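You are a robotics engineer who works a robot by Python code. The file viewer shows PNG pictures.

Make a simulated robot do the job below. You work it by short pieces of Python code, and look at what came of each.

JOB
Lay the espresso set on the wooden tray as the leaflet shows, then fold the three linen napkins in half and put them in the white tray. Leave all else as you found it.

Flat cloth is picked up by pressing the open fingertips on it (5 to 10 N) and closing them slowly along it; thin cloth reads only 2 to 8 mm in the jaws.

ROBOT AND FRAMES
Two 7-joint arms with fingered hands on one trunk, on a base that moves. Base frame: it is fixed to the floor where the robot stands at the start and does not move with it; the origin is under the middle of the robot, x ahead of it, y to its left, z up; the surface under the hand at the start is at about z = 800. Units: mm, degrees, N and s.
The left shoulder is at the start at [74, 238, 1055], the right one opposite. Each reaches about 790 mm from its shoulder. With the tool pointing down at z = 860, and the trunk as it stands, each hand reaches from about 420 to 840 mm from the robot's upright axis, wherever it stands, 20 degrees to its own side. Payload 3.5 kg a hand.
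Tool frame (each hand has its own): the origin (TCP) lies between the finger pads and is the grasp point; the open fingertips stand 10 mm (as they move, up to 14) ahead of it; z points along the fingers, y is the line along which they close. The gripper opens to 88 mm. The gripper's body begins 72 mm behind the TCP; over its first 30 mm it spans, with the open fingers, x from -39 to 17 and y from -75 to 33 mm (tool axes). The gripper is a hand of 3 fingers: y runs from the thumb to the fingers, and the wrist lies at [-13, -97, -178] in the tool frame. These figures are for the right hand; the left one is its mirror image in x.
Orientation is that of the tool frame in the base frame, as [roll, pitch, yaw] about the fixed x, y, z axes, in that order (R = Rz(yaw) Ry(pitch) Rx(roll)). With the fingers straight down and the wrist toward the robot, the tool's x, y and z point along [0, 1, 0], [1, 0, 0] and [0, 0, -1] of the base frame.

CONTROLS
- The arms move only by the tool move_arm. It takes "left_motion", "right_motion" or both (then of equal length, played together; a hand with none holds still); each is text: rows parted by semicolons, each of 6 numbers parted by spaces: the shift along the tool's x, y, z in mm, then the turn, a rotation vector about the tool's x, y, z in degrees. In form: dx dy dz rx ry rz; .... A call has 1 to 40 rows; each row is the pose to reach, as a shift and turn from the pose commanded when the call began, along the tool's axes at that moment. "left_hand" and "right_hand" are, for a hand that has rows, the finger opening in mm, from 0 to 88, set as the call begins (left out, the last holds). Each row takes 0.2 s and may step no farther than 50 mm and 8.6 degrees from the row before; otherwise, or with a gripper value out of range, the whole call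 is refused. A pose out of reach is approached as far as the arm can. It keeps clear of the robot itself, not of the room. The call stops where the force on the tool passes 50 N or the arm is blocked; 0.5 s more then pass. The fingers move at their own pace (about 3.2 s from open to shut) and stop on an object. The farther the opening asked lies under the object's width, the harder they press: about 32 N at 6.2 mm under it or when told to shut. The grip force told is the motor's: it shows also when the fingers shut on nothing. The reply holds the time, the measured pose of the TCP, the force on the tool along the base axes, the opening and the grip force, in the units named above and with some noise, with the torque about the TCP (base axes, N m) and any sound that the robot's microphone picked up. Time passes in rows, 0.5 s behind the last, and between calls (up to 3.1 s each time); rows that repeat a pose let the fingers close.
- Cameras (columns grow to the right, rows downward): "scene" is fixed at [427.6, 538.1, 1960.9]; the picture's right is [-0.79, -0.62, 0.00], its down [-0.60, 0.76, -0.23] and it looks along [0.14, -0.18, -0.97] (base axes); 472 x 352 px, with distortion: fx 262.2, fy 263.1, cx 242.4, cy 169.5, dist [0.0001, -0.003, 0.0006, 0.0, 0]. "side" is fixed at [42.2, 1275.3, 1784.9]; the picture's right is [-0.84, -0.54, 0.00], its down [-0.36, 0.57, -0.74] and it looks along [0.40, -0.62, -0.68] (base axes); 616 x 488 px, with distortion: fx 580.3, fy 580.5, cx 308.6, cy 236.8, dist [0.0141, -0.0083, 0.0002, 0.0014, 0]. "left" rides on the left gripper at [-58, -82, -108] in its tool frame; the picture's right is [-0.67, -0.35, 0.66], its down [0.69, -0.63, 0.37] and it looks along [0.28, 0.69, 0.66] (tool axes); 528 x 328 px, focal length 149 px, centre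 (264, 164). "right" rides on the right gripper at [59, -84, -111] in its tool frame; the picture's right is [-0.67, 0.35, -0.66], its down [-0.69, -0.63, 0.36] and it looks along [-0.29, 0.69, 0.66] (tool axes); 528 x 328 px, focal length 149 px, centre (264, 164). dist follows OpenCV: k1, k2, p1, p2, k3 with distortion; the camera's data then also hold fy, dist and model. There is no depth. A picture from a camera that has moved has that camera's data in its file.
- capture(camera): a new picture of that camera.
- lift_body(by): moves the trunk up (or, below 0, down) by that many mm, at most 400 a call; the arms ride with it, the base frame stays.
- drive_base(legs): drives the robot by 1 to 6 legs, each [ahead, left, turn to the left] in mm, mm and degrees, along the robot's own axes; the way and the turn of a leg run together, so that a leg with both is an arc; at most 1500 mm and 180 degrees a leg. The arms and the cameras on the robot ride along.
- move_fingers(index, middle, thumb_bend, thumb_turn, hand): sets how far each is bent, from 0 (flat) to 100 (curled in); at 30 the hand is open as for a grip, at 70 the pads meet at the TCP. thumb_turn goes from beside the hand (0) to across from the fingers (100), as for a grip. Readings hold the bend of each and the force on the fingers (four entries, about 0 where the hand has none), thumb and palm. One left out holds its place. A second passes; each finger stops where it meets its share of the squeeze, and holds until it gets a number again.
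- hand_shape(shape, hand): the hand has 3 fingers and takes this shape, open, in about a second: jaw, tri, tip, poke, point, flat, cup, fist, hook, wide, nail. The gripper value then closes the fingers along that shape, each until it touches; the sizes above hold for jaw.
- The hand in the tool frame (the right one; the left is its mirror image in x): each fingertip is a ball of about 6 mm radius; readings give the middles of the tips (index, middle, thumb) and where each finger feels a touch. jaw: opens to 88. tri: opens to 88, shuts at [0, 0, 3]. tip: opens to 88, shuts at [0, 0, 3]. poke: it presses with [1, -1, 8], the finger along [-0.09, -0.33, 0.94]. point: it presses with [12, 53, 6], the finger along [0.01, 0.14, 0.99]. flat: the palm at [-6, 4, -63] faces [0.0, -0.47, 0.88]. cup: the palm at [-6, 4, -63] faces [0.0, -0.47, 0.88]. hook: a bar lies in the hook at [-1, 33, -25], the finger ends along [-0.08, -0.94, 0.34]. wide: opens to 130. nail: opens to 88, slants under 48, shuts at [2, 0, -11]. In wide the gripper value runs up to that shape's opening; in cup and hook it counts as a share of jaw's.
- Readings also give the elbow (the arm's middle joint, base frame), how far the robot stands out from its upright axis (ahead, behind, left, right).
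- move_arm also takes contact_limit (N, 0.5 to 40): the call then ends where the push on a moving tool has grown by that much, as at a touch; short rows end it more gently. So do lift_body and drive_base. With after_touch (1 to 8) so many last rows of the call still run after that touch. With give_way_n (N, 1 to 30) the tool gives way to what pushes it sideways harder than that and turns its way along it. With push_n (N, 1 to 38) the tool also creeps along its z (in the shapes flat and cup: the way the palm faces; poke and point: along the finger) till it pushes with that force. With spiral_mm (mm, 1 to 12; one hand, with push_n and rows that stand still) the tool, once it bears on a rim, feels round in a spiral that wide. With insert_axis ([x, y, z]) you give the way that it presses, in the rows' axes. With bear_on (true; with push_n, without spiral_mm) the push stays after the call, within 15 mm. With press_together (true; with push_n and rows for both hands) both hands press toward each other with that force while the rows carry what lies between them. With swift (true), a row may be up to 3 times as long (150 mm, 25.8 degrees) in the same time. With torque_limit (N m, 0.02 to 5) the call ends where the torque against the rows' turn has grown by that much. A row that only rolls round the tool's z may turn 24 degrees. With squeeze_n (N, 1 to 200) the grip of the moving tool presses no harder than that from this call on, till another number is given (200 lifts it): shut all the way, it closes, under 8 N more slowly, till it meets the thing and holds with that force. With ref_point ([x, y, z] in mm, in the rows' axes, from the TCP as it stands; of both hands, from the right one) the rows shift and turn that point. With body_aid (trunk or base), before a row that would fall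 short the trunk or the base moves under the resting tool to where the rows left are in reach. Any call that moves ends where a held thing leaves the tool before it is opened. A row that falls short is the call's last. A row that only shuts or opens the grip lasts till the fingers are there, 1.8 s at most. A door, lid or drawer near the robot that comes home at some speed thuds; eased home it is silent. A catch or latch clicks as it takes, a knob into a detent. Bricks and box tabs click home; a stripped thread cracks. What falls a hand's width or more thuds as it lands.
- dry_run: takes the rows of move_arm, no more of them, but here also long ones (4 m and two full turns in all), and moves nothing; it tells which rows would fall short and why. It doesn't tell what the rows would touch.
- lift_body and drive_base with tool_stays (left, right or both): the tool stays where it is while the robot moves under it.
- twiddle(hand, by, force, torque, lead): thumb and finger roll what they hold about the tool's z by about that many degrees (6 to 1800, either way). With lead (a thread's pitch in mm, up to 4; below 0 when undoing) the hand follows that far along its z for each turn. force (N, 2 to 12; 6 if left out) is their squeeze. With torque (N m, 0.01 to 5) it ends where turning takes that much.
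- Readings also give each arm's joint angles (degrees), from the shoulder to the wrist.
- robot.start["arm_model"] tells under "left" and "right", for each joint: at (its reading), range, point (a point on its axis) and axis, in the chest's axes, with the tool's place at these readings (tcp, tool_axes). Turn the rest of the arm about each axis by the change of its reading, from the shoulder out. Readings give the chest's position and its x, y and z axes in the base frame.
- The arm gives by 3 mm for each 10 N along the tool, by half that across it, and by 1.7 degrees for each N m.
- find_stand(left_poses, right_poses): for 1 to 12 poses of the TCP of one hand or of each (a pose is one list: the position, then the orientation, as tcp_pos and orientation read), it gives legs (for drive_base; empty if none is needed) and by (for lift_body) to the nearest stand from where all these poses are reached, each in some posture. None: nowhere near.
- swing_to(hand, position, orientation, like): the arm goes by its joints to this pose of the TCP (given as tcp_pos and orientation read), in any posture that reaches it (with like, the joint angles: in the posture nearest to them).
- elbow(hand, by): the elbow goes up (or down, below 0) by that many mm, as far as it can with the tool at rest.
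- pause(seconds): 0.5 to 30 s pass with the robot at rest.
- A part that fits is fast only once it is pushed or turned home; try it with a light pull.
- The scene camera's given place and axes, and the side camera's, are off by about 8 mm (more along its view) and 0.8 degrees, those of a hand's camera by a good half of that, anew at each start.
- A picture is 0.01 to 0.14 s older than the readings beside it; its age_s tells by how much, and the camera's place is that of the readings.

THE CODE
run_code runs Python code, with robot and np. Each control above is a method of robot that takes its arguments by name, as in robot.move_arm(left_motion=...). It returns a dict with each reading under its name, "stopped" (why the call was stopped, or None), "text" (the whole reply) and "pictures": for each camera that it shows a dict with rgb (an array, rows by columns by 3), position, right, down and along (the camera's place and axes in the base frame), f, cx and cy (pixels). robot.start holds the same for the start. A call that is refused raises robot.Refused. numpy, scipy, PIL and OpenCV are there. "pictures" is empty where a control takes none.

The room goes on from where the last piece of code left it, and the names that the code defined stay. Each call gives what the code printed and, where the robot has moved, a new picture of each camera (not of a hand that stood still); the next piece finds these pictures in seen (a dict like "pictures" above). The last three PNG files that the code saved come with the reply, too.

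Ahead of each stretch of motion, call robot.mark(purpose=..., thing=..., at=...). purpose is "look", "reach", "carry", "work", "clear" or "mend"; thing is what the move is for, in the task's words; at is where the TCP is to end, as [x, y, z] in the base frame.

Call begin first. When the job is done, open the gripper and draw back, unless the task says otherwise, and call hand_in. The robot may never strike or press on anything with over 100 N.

Request:
begin()

```text
The code runs in /workdir/runs/start0.
clock: 0.0
left_tcp_pos: [307.1, 468.5, 965.9]
left_orientation: [-180.0, -0.1, 89.9]
left_force: [0.0, 0.0, 0.0]
left_torque: [0.0, 0.0, 0.0]
left_finger_gap: 87.6
left_finger_force: 0.1
left_shape: jaw
left_bend: [30.0, 30.0, 30.0, 97.0]
left_finger forces: [0.0, 0.0, 0.0, 0.0, 0.1, 0.0]
left_fingertips: [[-5.3, 48.7, 1.6], [8.9, 50.8, 2.9], [0.3, -50.1, 1.2]]
left_joint angles: [-48.1, 66.2, 81.7, 132.2, 120.1, -86.0, 36.8]
left_elbow: [-61.0, 509.0, 1048.0]
right_tcp_pos: [447.1, -315.8, 1022.0]
right_orientation: [-180.0, 0.0, 90.0]
right_force: [0.0, 0.0, 0.0]
right_torque: [0.0, 0.0, 0.0]
right_finger_gap: 87.6
right_finger_force: 0.1
right_shape: jaw
right_bend: [30.0, 30.0, 30.0, 97.0]
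right_finger forces: [0.0, 0.0, 0.0, 0.0, 0.1, 0.1]
right_fingertips: [[5.1, 49.5, 2.7], [-8.8, 50.6, 2.8], [0.0, -49.7, 1.3]]
right_joint angles: [73.6, 112.7, -34.9, 131.0, -110.6, 81.9, -153.2]
right_elbow: [133.0, -516.0, 1165.0]
trunk travel left (down, up): [-139.0, 316.0]
robot x, y, heading: [-1.1, -3.4, 0.1]
stands out: [510.0, 240.0, 570.0, 590.0]
chest position: [50.3, 0.3, 1054.6]
chest axes: [[0.9654, -0.0001, -0.2609], [0.0, 1.0, -0.0003], [0.2609, 0.0003, 0.9654]]
at 0 s; pictures: scene, right, left, side
```

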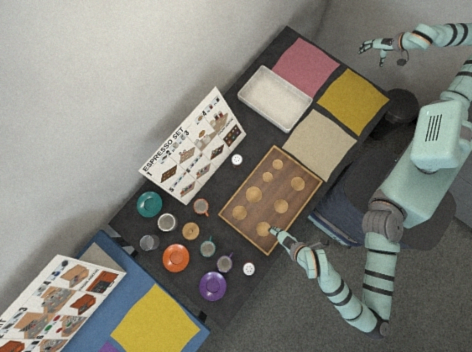

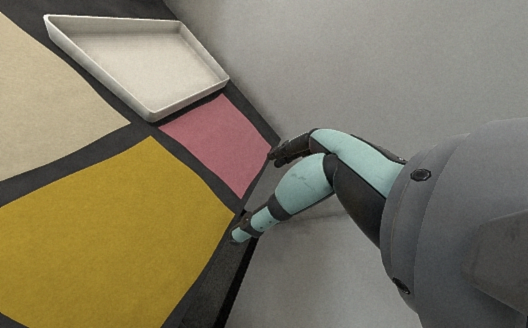

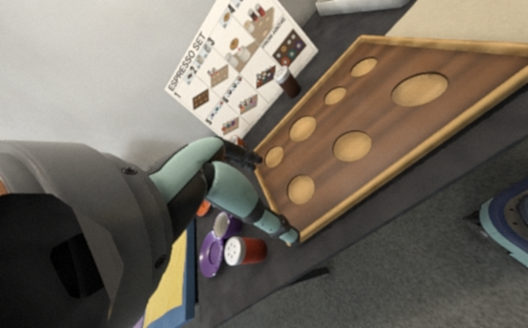

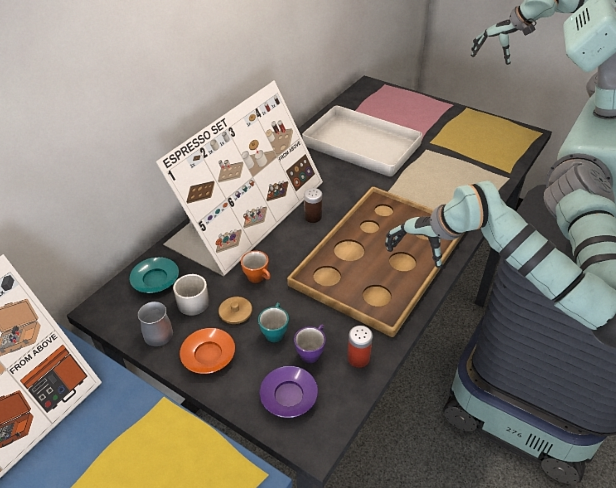

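```python
from PIL import Image
import cv2, os
print(os.getcwd())
print(robot.start.keys())
P=robot.start['pictures']
for k,v in P.items():
    print(k,{a:(b if a!='rgb' else b.shape) for a,b in v.items()})
def crop(rgb,box,s,name):
    im=Image.fromarray(rgb.astype(np.uint8)).crop(box)
    im=im.resize((int(im.width*s),int(im.height*s)),Image.LANCZOS); im.save(name)
crop(P['side']['rgb'],(145,70,335,285),5,'a.png')
crop(P['scene']['rgb'],(130,78,260,215),7,'b.png')
crop(P['left']['rgb'],(155,0,330,150),6,'c.png')
print(robot.start['arm_model'])
```

```text
/workdir/runs/start0
dict_keys(['stopped', 'text', 'clock', 'left_tcp_pos', 'left_orientation', 'left_force', 'left_torque', 'left_finger_gap', 'left_finger_force', 'left_shape', 'left_bend', 'left_finger forces', 'left_fingertips', 'left_joint angles', 'left_elbow', 'right_tcp_pos', 'right_orientation', 'right_force', 'right_torque', 'right_finger_gap', 'right_finger_force', 'right_shape', 'right_bend', 'right_finger forces', 'right_fingertips', 'right_joint angles', 'right_elbow', 'trunk travel left (down, up)', 'robot x, y, heading', 'stands out', 'chest position', 'chest axes', 'pictures', 'arm_model'])
scene {'position': array([ 427.6,  538.1, 1960.9]), 'right': array([-0.785 , -0.6195,  0.    ]), 'down': array([-0.6028,  0.7639, -0.2306]), 'along': array([ 0.1428, -0.181 , -0.9731]), 'f': 262.2, 'cx': 242.4, 'cy': 169.5, 'fy': 263.1, 'dist': array([ 0.0001, -0.003 ,  0.0006,  0.    ,  0.    ]), 'model': 'radial', 'age_s': 0.048, 'rgb': (352, 472, 3)}
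right {'position': array([ 363.3, -257.5, 1132.4]), 'right': array([ 0.3502, -0.6696,  0.655 ]), 'down': array([-0.6287, -0.6865, -0.3655]), 'along': array([ 0.6943, -0.2838, -0.6613]), 'f': 149.4, 'cx': 264.0, 'cy': 164.0, 'age_s': 0.021, 'rgb': (328, 528, 3)}
left {'position': array([ 226. ,  411.2, 1074. ]), 'right': array([-0.3498, -0.6679, -0.6569]), 'down': array([-0.6292,  0.687 , -0.3636]), 'along': array([ 0.6941,  0.2861, -0.6606]), 'f': 149.4, 'cx': 264.0, 'cy': 164.0, 'age_s': 0.053, 'rgb': (328, 528, 3)}
side {'position': array([  42.2, 1275.3, 1784.9]), 'right': array([-0.8439, -0.5364,  0.    ]), 'down': array([-0.3627,  0.5707, -0.7367]), 'along': array([ 0.3952, -0.6217, -0.6762]), 'f': 580.3, 'cx': 308.6, 'cy': 236.8, 'fy': 580.5, 'dist': array([ 0.0141, -0.0083,  0.0002,  0.0014,  0.    ]), 'model': 'radial', 'age_s': 0.044, 'rgb': (488, 616, 3)}
{'left': {'at': [-48.12, 66.23, 81.7, 132.15, 120.09, -86.03, 36.81], 'range': [[-66.0, 170.0], [-23.0, 147.0], [-147.0, 147.0], [2.0, 144.0], [-164.0, 164.0], [-164.0, 164.0], [-172.0, 172.0]], 'point': [[37.6, 172.7, 0.8], [22.8, 238.1, 7.1], [-21.3, 315.0, -10.5], [-105.3, 508.9, -35.4], [-29.0, 518.8, 21.9], [128.6, 480.4, 129.1], [172.0, 480.5, 95.4]], 'axis': [[0.0007, -0.9553, -0.2958], [0.669, 0.2203, -0.7099], [0.4877, -0.8508, 0.1956], [0.581, 0.1491, -0.8001], [-0.8104, 0.1974, -0.5517], [-0.7142, -0.692, -0.1051], [-0.7901, -0.0003, 0.6129]], 'slides': [False, False, False, False, False, False, False], 'tcp': [268.7, 467.9, -17.1], 'tool_axes': [[0.0015, 1.0, 0.0025], [0.965, -0.0021, 0.2622], [0.2622, 0.002, -0.965]]}, 'right': {'at': [73.57, 112.69, -34.93, 131.05, -110.55, 81.91, -153.21], 'range': [[-66.0, 170.0], [-23.0, 147.0], [-147.0, 147.0], [2.0, 144.0], [-164.0, 164.0], [-164.0, 164.0],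 [-172.0, 172.0]], 'point': [[37.7, -173.3, 0.7], [56.7, -236.5, 14.4], [48.4, -321.7, 43.3], [51.3, -516.6, 128.4], [123.2, -468.9, 170.3], [249.0, -329.1, 219.6], [292.4, -329.1, 185.9]], 'axis': [[-0.0005, -0.9554, 0.2952], [-0.281, -0.2832, -0.917], [-0.0925, -0.943, 0.3196], [-0.6224, 0.3053, 0.7207], [0.6469, 0.719, 0.254], [0.1555, 0.773, -0.615], [0.7901, 0.0004, -0.613]], 'slides': [False, False, False, False, False, False, False], 'tcp': [389.1, -316.4, 73.4], 'tool_axes': [[-0.0006, 1.0, -0.0001], [0.965, 0.0006, 0.2621], [0.2621, 0.0001, -0.965]]}}
at 0 s; pictures: a.png, b.png, c.png
```

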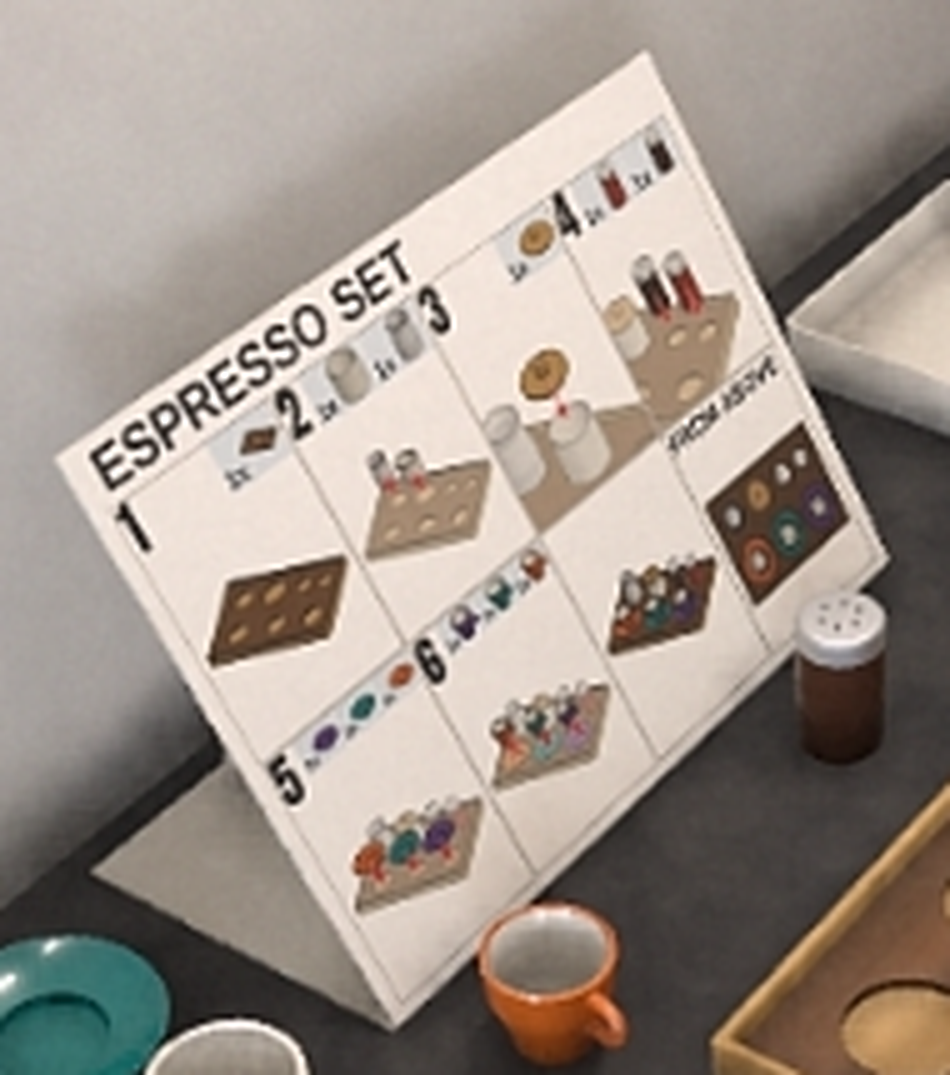

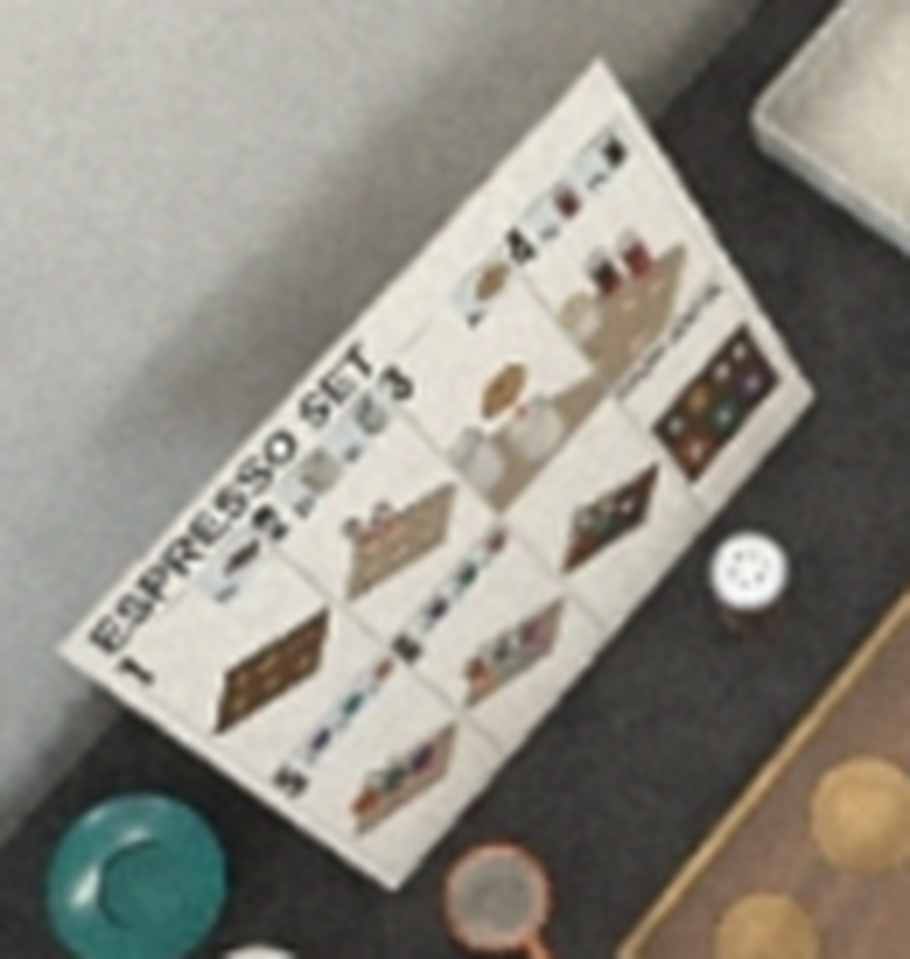

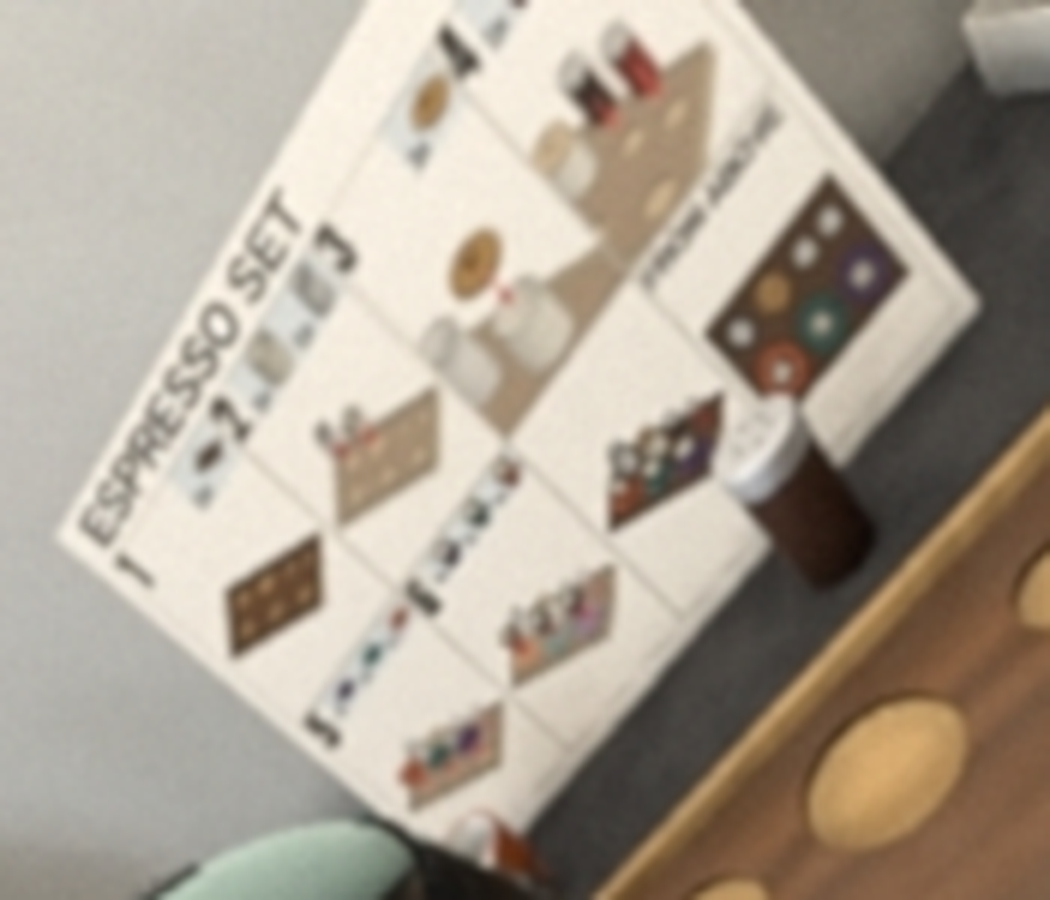

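```python
r=robot.capture(camera='side')
print(r.keys(), r['text'][:600])
def avg(cam,n=8):
    L=[]
    for i in range(n):
        r=robot.capture(camera=cam); p=r['pictures'][cam]; L.append(p['rgb'].astype(float))
    q=dict(p); q['rgb']=np.mean(L,0); return q
S0={c:avg(c,10) for c in ['side','scene','left','right']}
def rect(rgb,pts,W,H,name):
    M=cv2.getPerspectiveTransform(np.float32(pts),np.float32([[0,0],[W,0],[W,H],[0,H]]))
    o=cv2.warpPerspective(rgb.astype(np.float32),M,(W,H),flags=cv2.INTER_CUBIC)
    Image.fromarray(np.clip(o,0,255).astype(np.uint8)).save(name); return o
rect(S0['side']['rgb'],[(145+55/5-.5,70+457/5-.5),(145+647/5-.5,70+50/5-.5),(145+890/5-.5,70+560/5-.5),(145+393/5-.5,70+1030/5-.5)],1400,1000,'a.png')
crop(S0['side']['rgb'],(110,230,400,430),5,'b.png')
crop(S0['scene']['rgb'],(120,130,340,320),6,'c.png')
print(robot.capture(camera='side')['clock'])
```

```text
dict_keys(['stopped', 'text', 'taken', 'pictures']) taken
Traceback (most recent call last):
  File "code2", line 17, in <module>
    print(robot.capture(camera='side')['clock'])
          ~~~~~~~~~~~~~~~~~~~~~~~~~~~~^^^^^^^^^
KeyError: 'clock'
at 0 s; pictures: a.png, b.png, c.png
```

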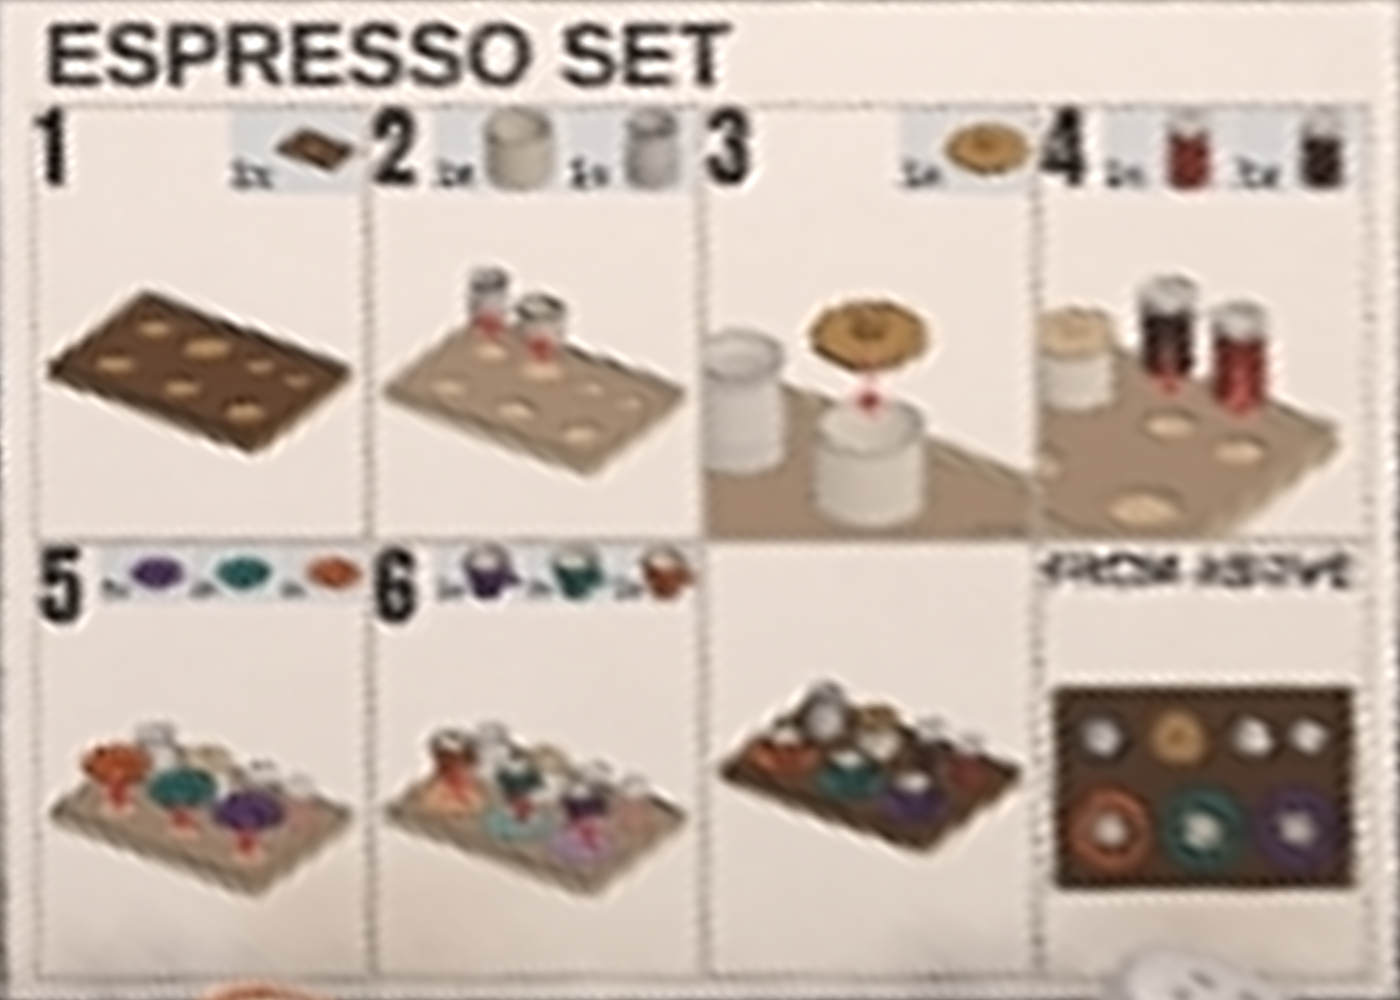

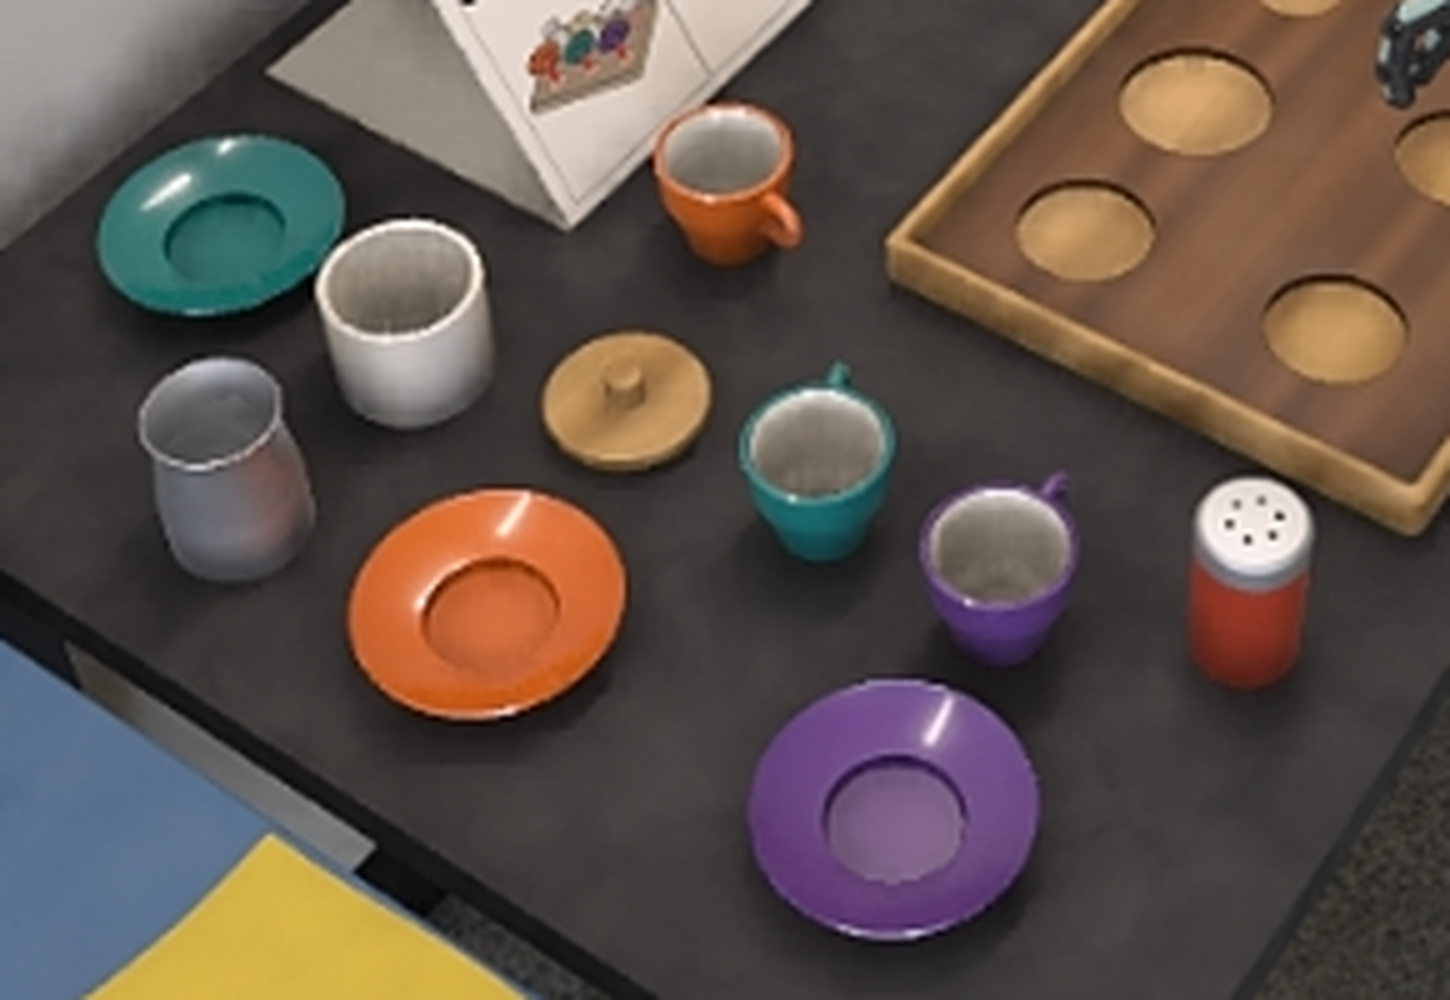

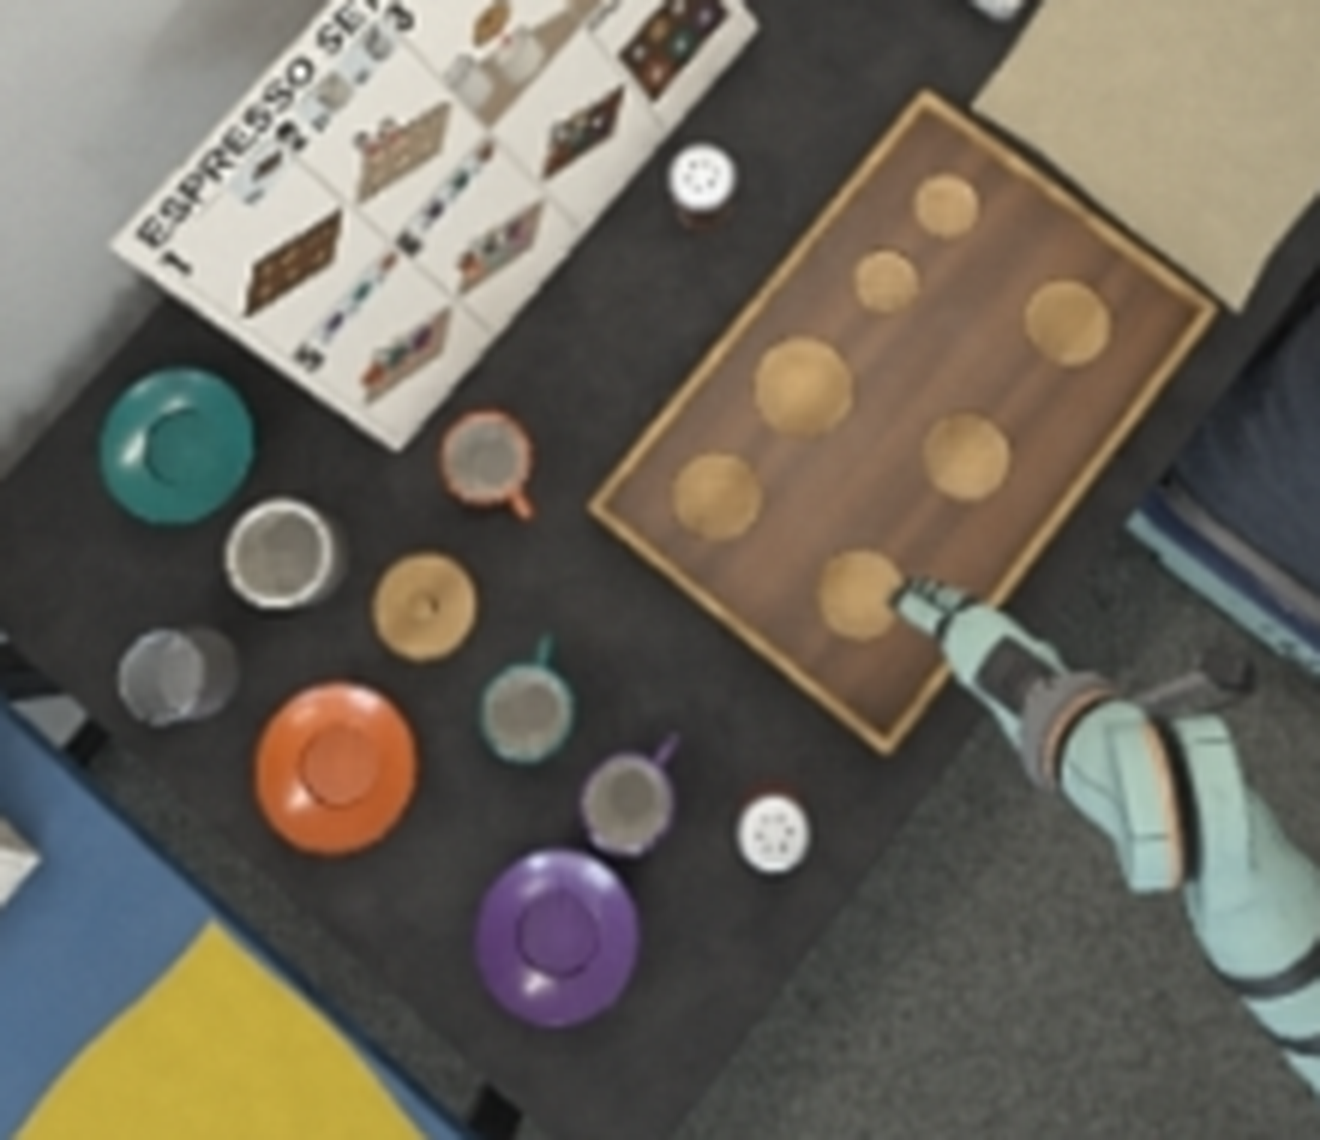

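```python
from PIL import ImageDraw
def cropg(rgb,box,s,name,step=10,marks=None,grid=True,gain=1.0,gamma=1.0):
    a=np.clip(255*(np.clip(rgb,0,255)/255)**gamma*gain,0,255)
    x0,y0,x1,y1=box
    M=np.float32([[s,0,-x0*s],[0,s,-y0*s]])   # display = (pix - x0)*s , pix centre coordinates
    o=cv2.warpAffine(a.astype(np.float32),M,(int((x1-x0)*s),int((y1-y0)*s)),flags=cv2.INTER_CUBIC)
    im=Image.fromarray(np.clip(o,0,255).astype(np.uint8)); d=ImageDraw.Draw(im)
    if grid:
        for x in range(int(np.ceil(x0/step)*step),x1,step):
            d.line([((x-x0)*s,0),((x-x0)*s,8)],fill=(0,255,255)); d.text(((x-x0)*s+2,8),str(x),fill=(0,255,255))
        for y in range(int(np.ceil(y0/step)*step),y1,step):
            d.line([(0,(y-y0)*s),(8,(y-y0)*s)],fill=(0,255,255)); d.text((10,(y-y0)*s-4),str(y),fill=(0,255,255))
    if marks is not None:
        for m in marks:
            m=np.atleast_2d(m)
            pts=[((p[0]-x0)*s,(p[1]-y0)*s) for p in m]
            if len(pts)==1:
                x,y=pts[0]; d.line([(x-5,y),(x+5,y)],fill=(0,255,0)); d.line([(x,y-5),(x,y+5)],fill=(0,255,0))
            else: d.line(pts,fill=(0,255,0))
    im.save(name)
cropg(S0['side']['rgb'],(280,60,570,350),4.5,'a.png')
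cropg(S0['scene']['rgb'],(210,10,410,200),6,'b.png')
cropg(S0['left']['rgb'],(150,0,528,328),3.6,'c.png')
```

```text
at 0 s; pictures: a.png, b.png, c.png
```

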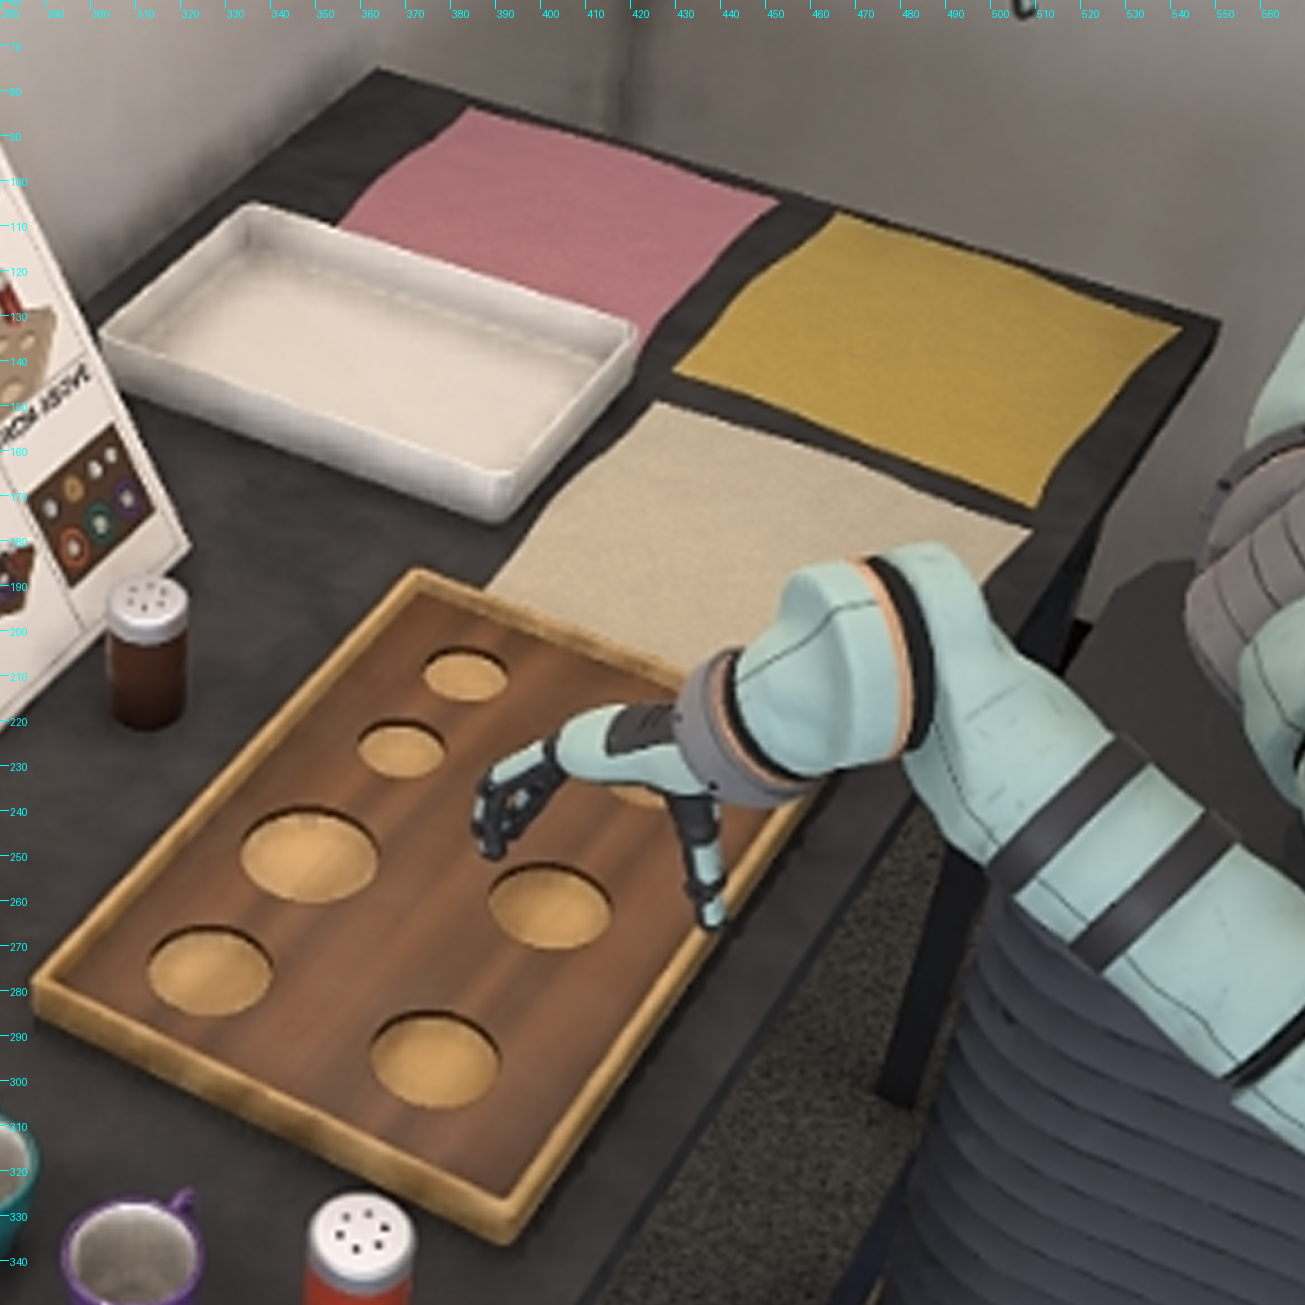

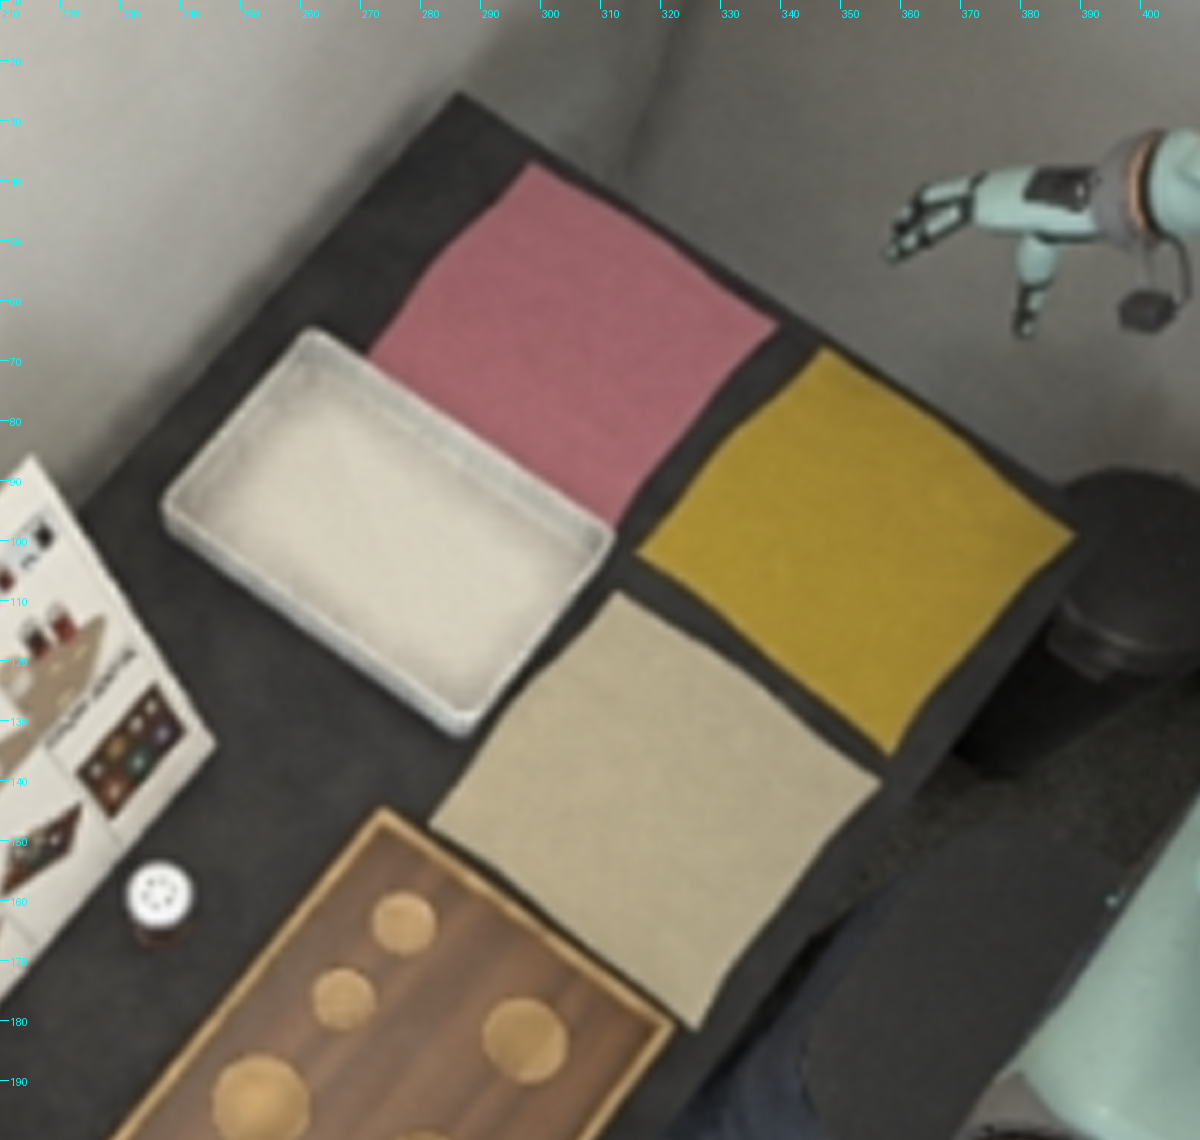

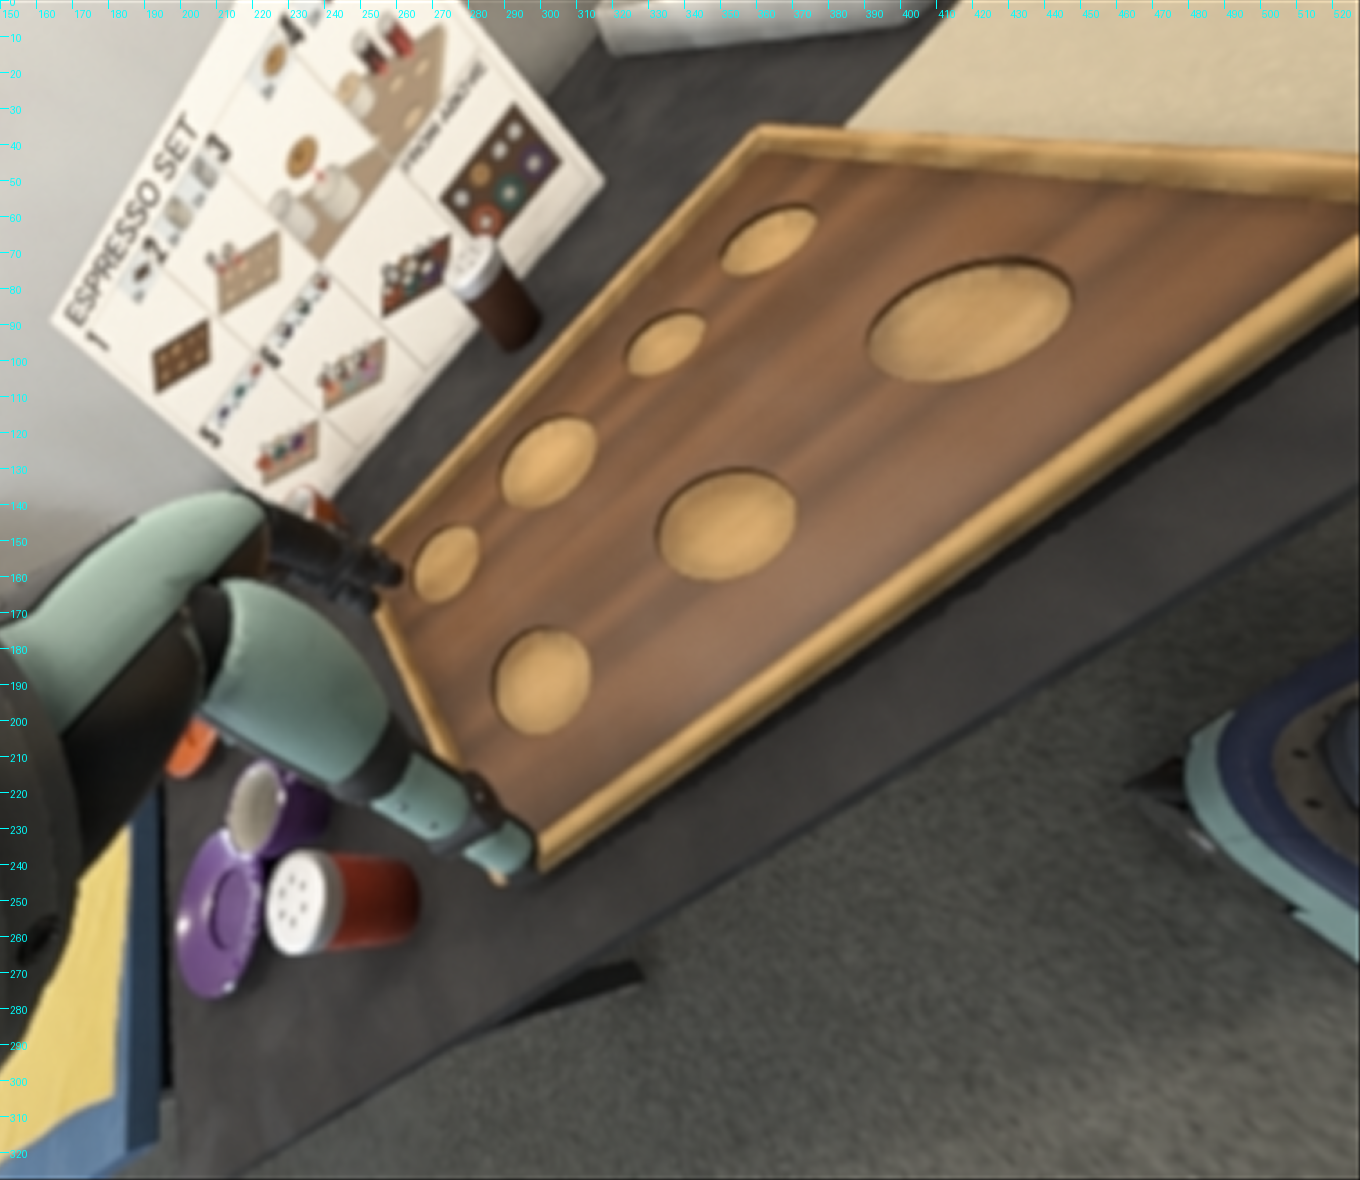

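```python
from scipy.spatial.transform import Rotation as Rot
def camR(p): 
    R=np.array([p['right'],p['down'],p['along']],float)
    U,_,Vt=np.linalg.svd(R); return U@Vt
def proj(p,X):
    X=np.atleast_2d(np.array(X,float)); c=(X-p['position'])@camR(p).T
    x=c[:,0]/c[:,2]; y=c[:,1]/c[:,2]
    if 'dist' in p:
        k1,k2,p1,p2,k3=p['dist']; r2=x*x+y*y; k=1+k1*r2+k2*r2**2+k3*r2**3
        x,y=x*k+2*p1*x*y+p2*(r2+2*x*x), y*k+p1*(r2+2*y*y)+2*p2*x*y
    return np.stack([p['f']*x+p['cx'],p.get('fy',p['f'])*y+p['cy']],1)
def ray(p,uv):
    uv=np.atleast_2d(np.array(uv,float))
    K=np.array([[p['f'],0,p['cx']],[0,p.get('fy',p['f']),p['cy']],[0,0,1]])
    n=cv2.undistortPoints(uv.reshape(-1,1,2),K,np.array(p.get('dist',np.zeros(5)),float)).reshape(-1,2)
    d=np.c_[n,np.ones(len(n))]@camR(p); return d/np.linalg.norm(d,axis=1,keepdims=True)
def onz(p,uv,z):
    d=ray(p,uv); t=(z-p['position'][2])/d[:,2]; return p['position']+d*t[:,None]
def tri(obs):
    A=np.zeros((3,3));b=np.zeros(3)
    for p,uv in obs:
        d=ray(p,uv)[0]; M=np.eye(3)-np.outer(d,d); A+=M; b+=M@p['position']
    X=np.linalg.solve(A,b); return X,[np.round(proj(p,X)[0]-uv,1) for p,uv in obs]
def RR(o): return Rot.from_euler('xyz',o,degrees=True).as_matrix()
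def tips(r,h): return np.array(r[h+'_tcp_pos'])+np.array(r[h+'_fingertips'])@RR(r[h+'_orientation']).T
np.set_printoptions(precision=1,suppress=True,linewidth=150)
st=robot.start
T=np.r_[tips(st,'left'),tips(st,'right')]
print(T)
for c in S0: print(c,proj(S0[c],T))
cropg(S0['right']['rgb'],(0,0,330,328),4,'a.png',marks=proj(S0['right'],T[3:]))
def multi(items,name):
    ims=[]
    for it in items:
        cropg(*it[:3],'t_.png',**(it[3] if len(it)>3 else {})); ims.append(Image.open('t_.png').copy())
    os.remove('t_.png')
    W=sum(i.width for i in ims); H=max(i.height for i in ims); o=Image.new('RGB',(W,H)); x=0
    for i in ims: o.paste(i,(x,0)); x+=i.width
    o.save(name)
multi([(S0['side']['rgb'],(375,215,450,275),10,dict(marks=proj(S0['side'],T))),(S0['side']['rgb'],(460,10,535,75),10,dict(marks=proj(S0['side'],T)))],'b.png')
multi([(S0['scene']['rgb'],(255,215,305,265),14,dict(marks=proj(S0['scene'],T))),(S0['scene']['rgb'],(348,28,398,78),14,dict(marks=proj(S0['scene'],T)))],'c.png')
```

```text
[[ 355.8  463.1  964.3]
 [ 357.9  477.3  963. ]
 [ 257.   468.9  964.7]
 [ 496.6 -310.7 1019.3]
 [ 497.7 -324.6 1019.2]
 [ 397.4 -315.8 1020.7]]
side [[392.5 250.2]
 [388.4 254.4]
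 [436.6 270.5]
 [470.3  61.9]
 [471.7  60. ]
 [504.6  69.2]]
scene [[270.1 227.9]
 [267.3 230.6]
 [290.8 246.4]
 [356.8  54.4]
 [358.4  52. ]
 [378.3  66.6]]
left [[  257.3   158.9]
 [  249.9   166.3]
 [  294.4   245.1]
 [ 3897.1 -5380.9]
 [ 4792.4 -6711. ]
 [-1014.6  1795.8]]
right [[1166.4  813.6]
 [1165.3  818.3]
 [ 823.8  491.4]
 [ 270.7  159.1]
 [ 278.2  166.3]
 [ 234.9  241.8]]
at 0 s; pictures: a.png, b.png, c.png
```

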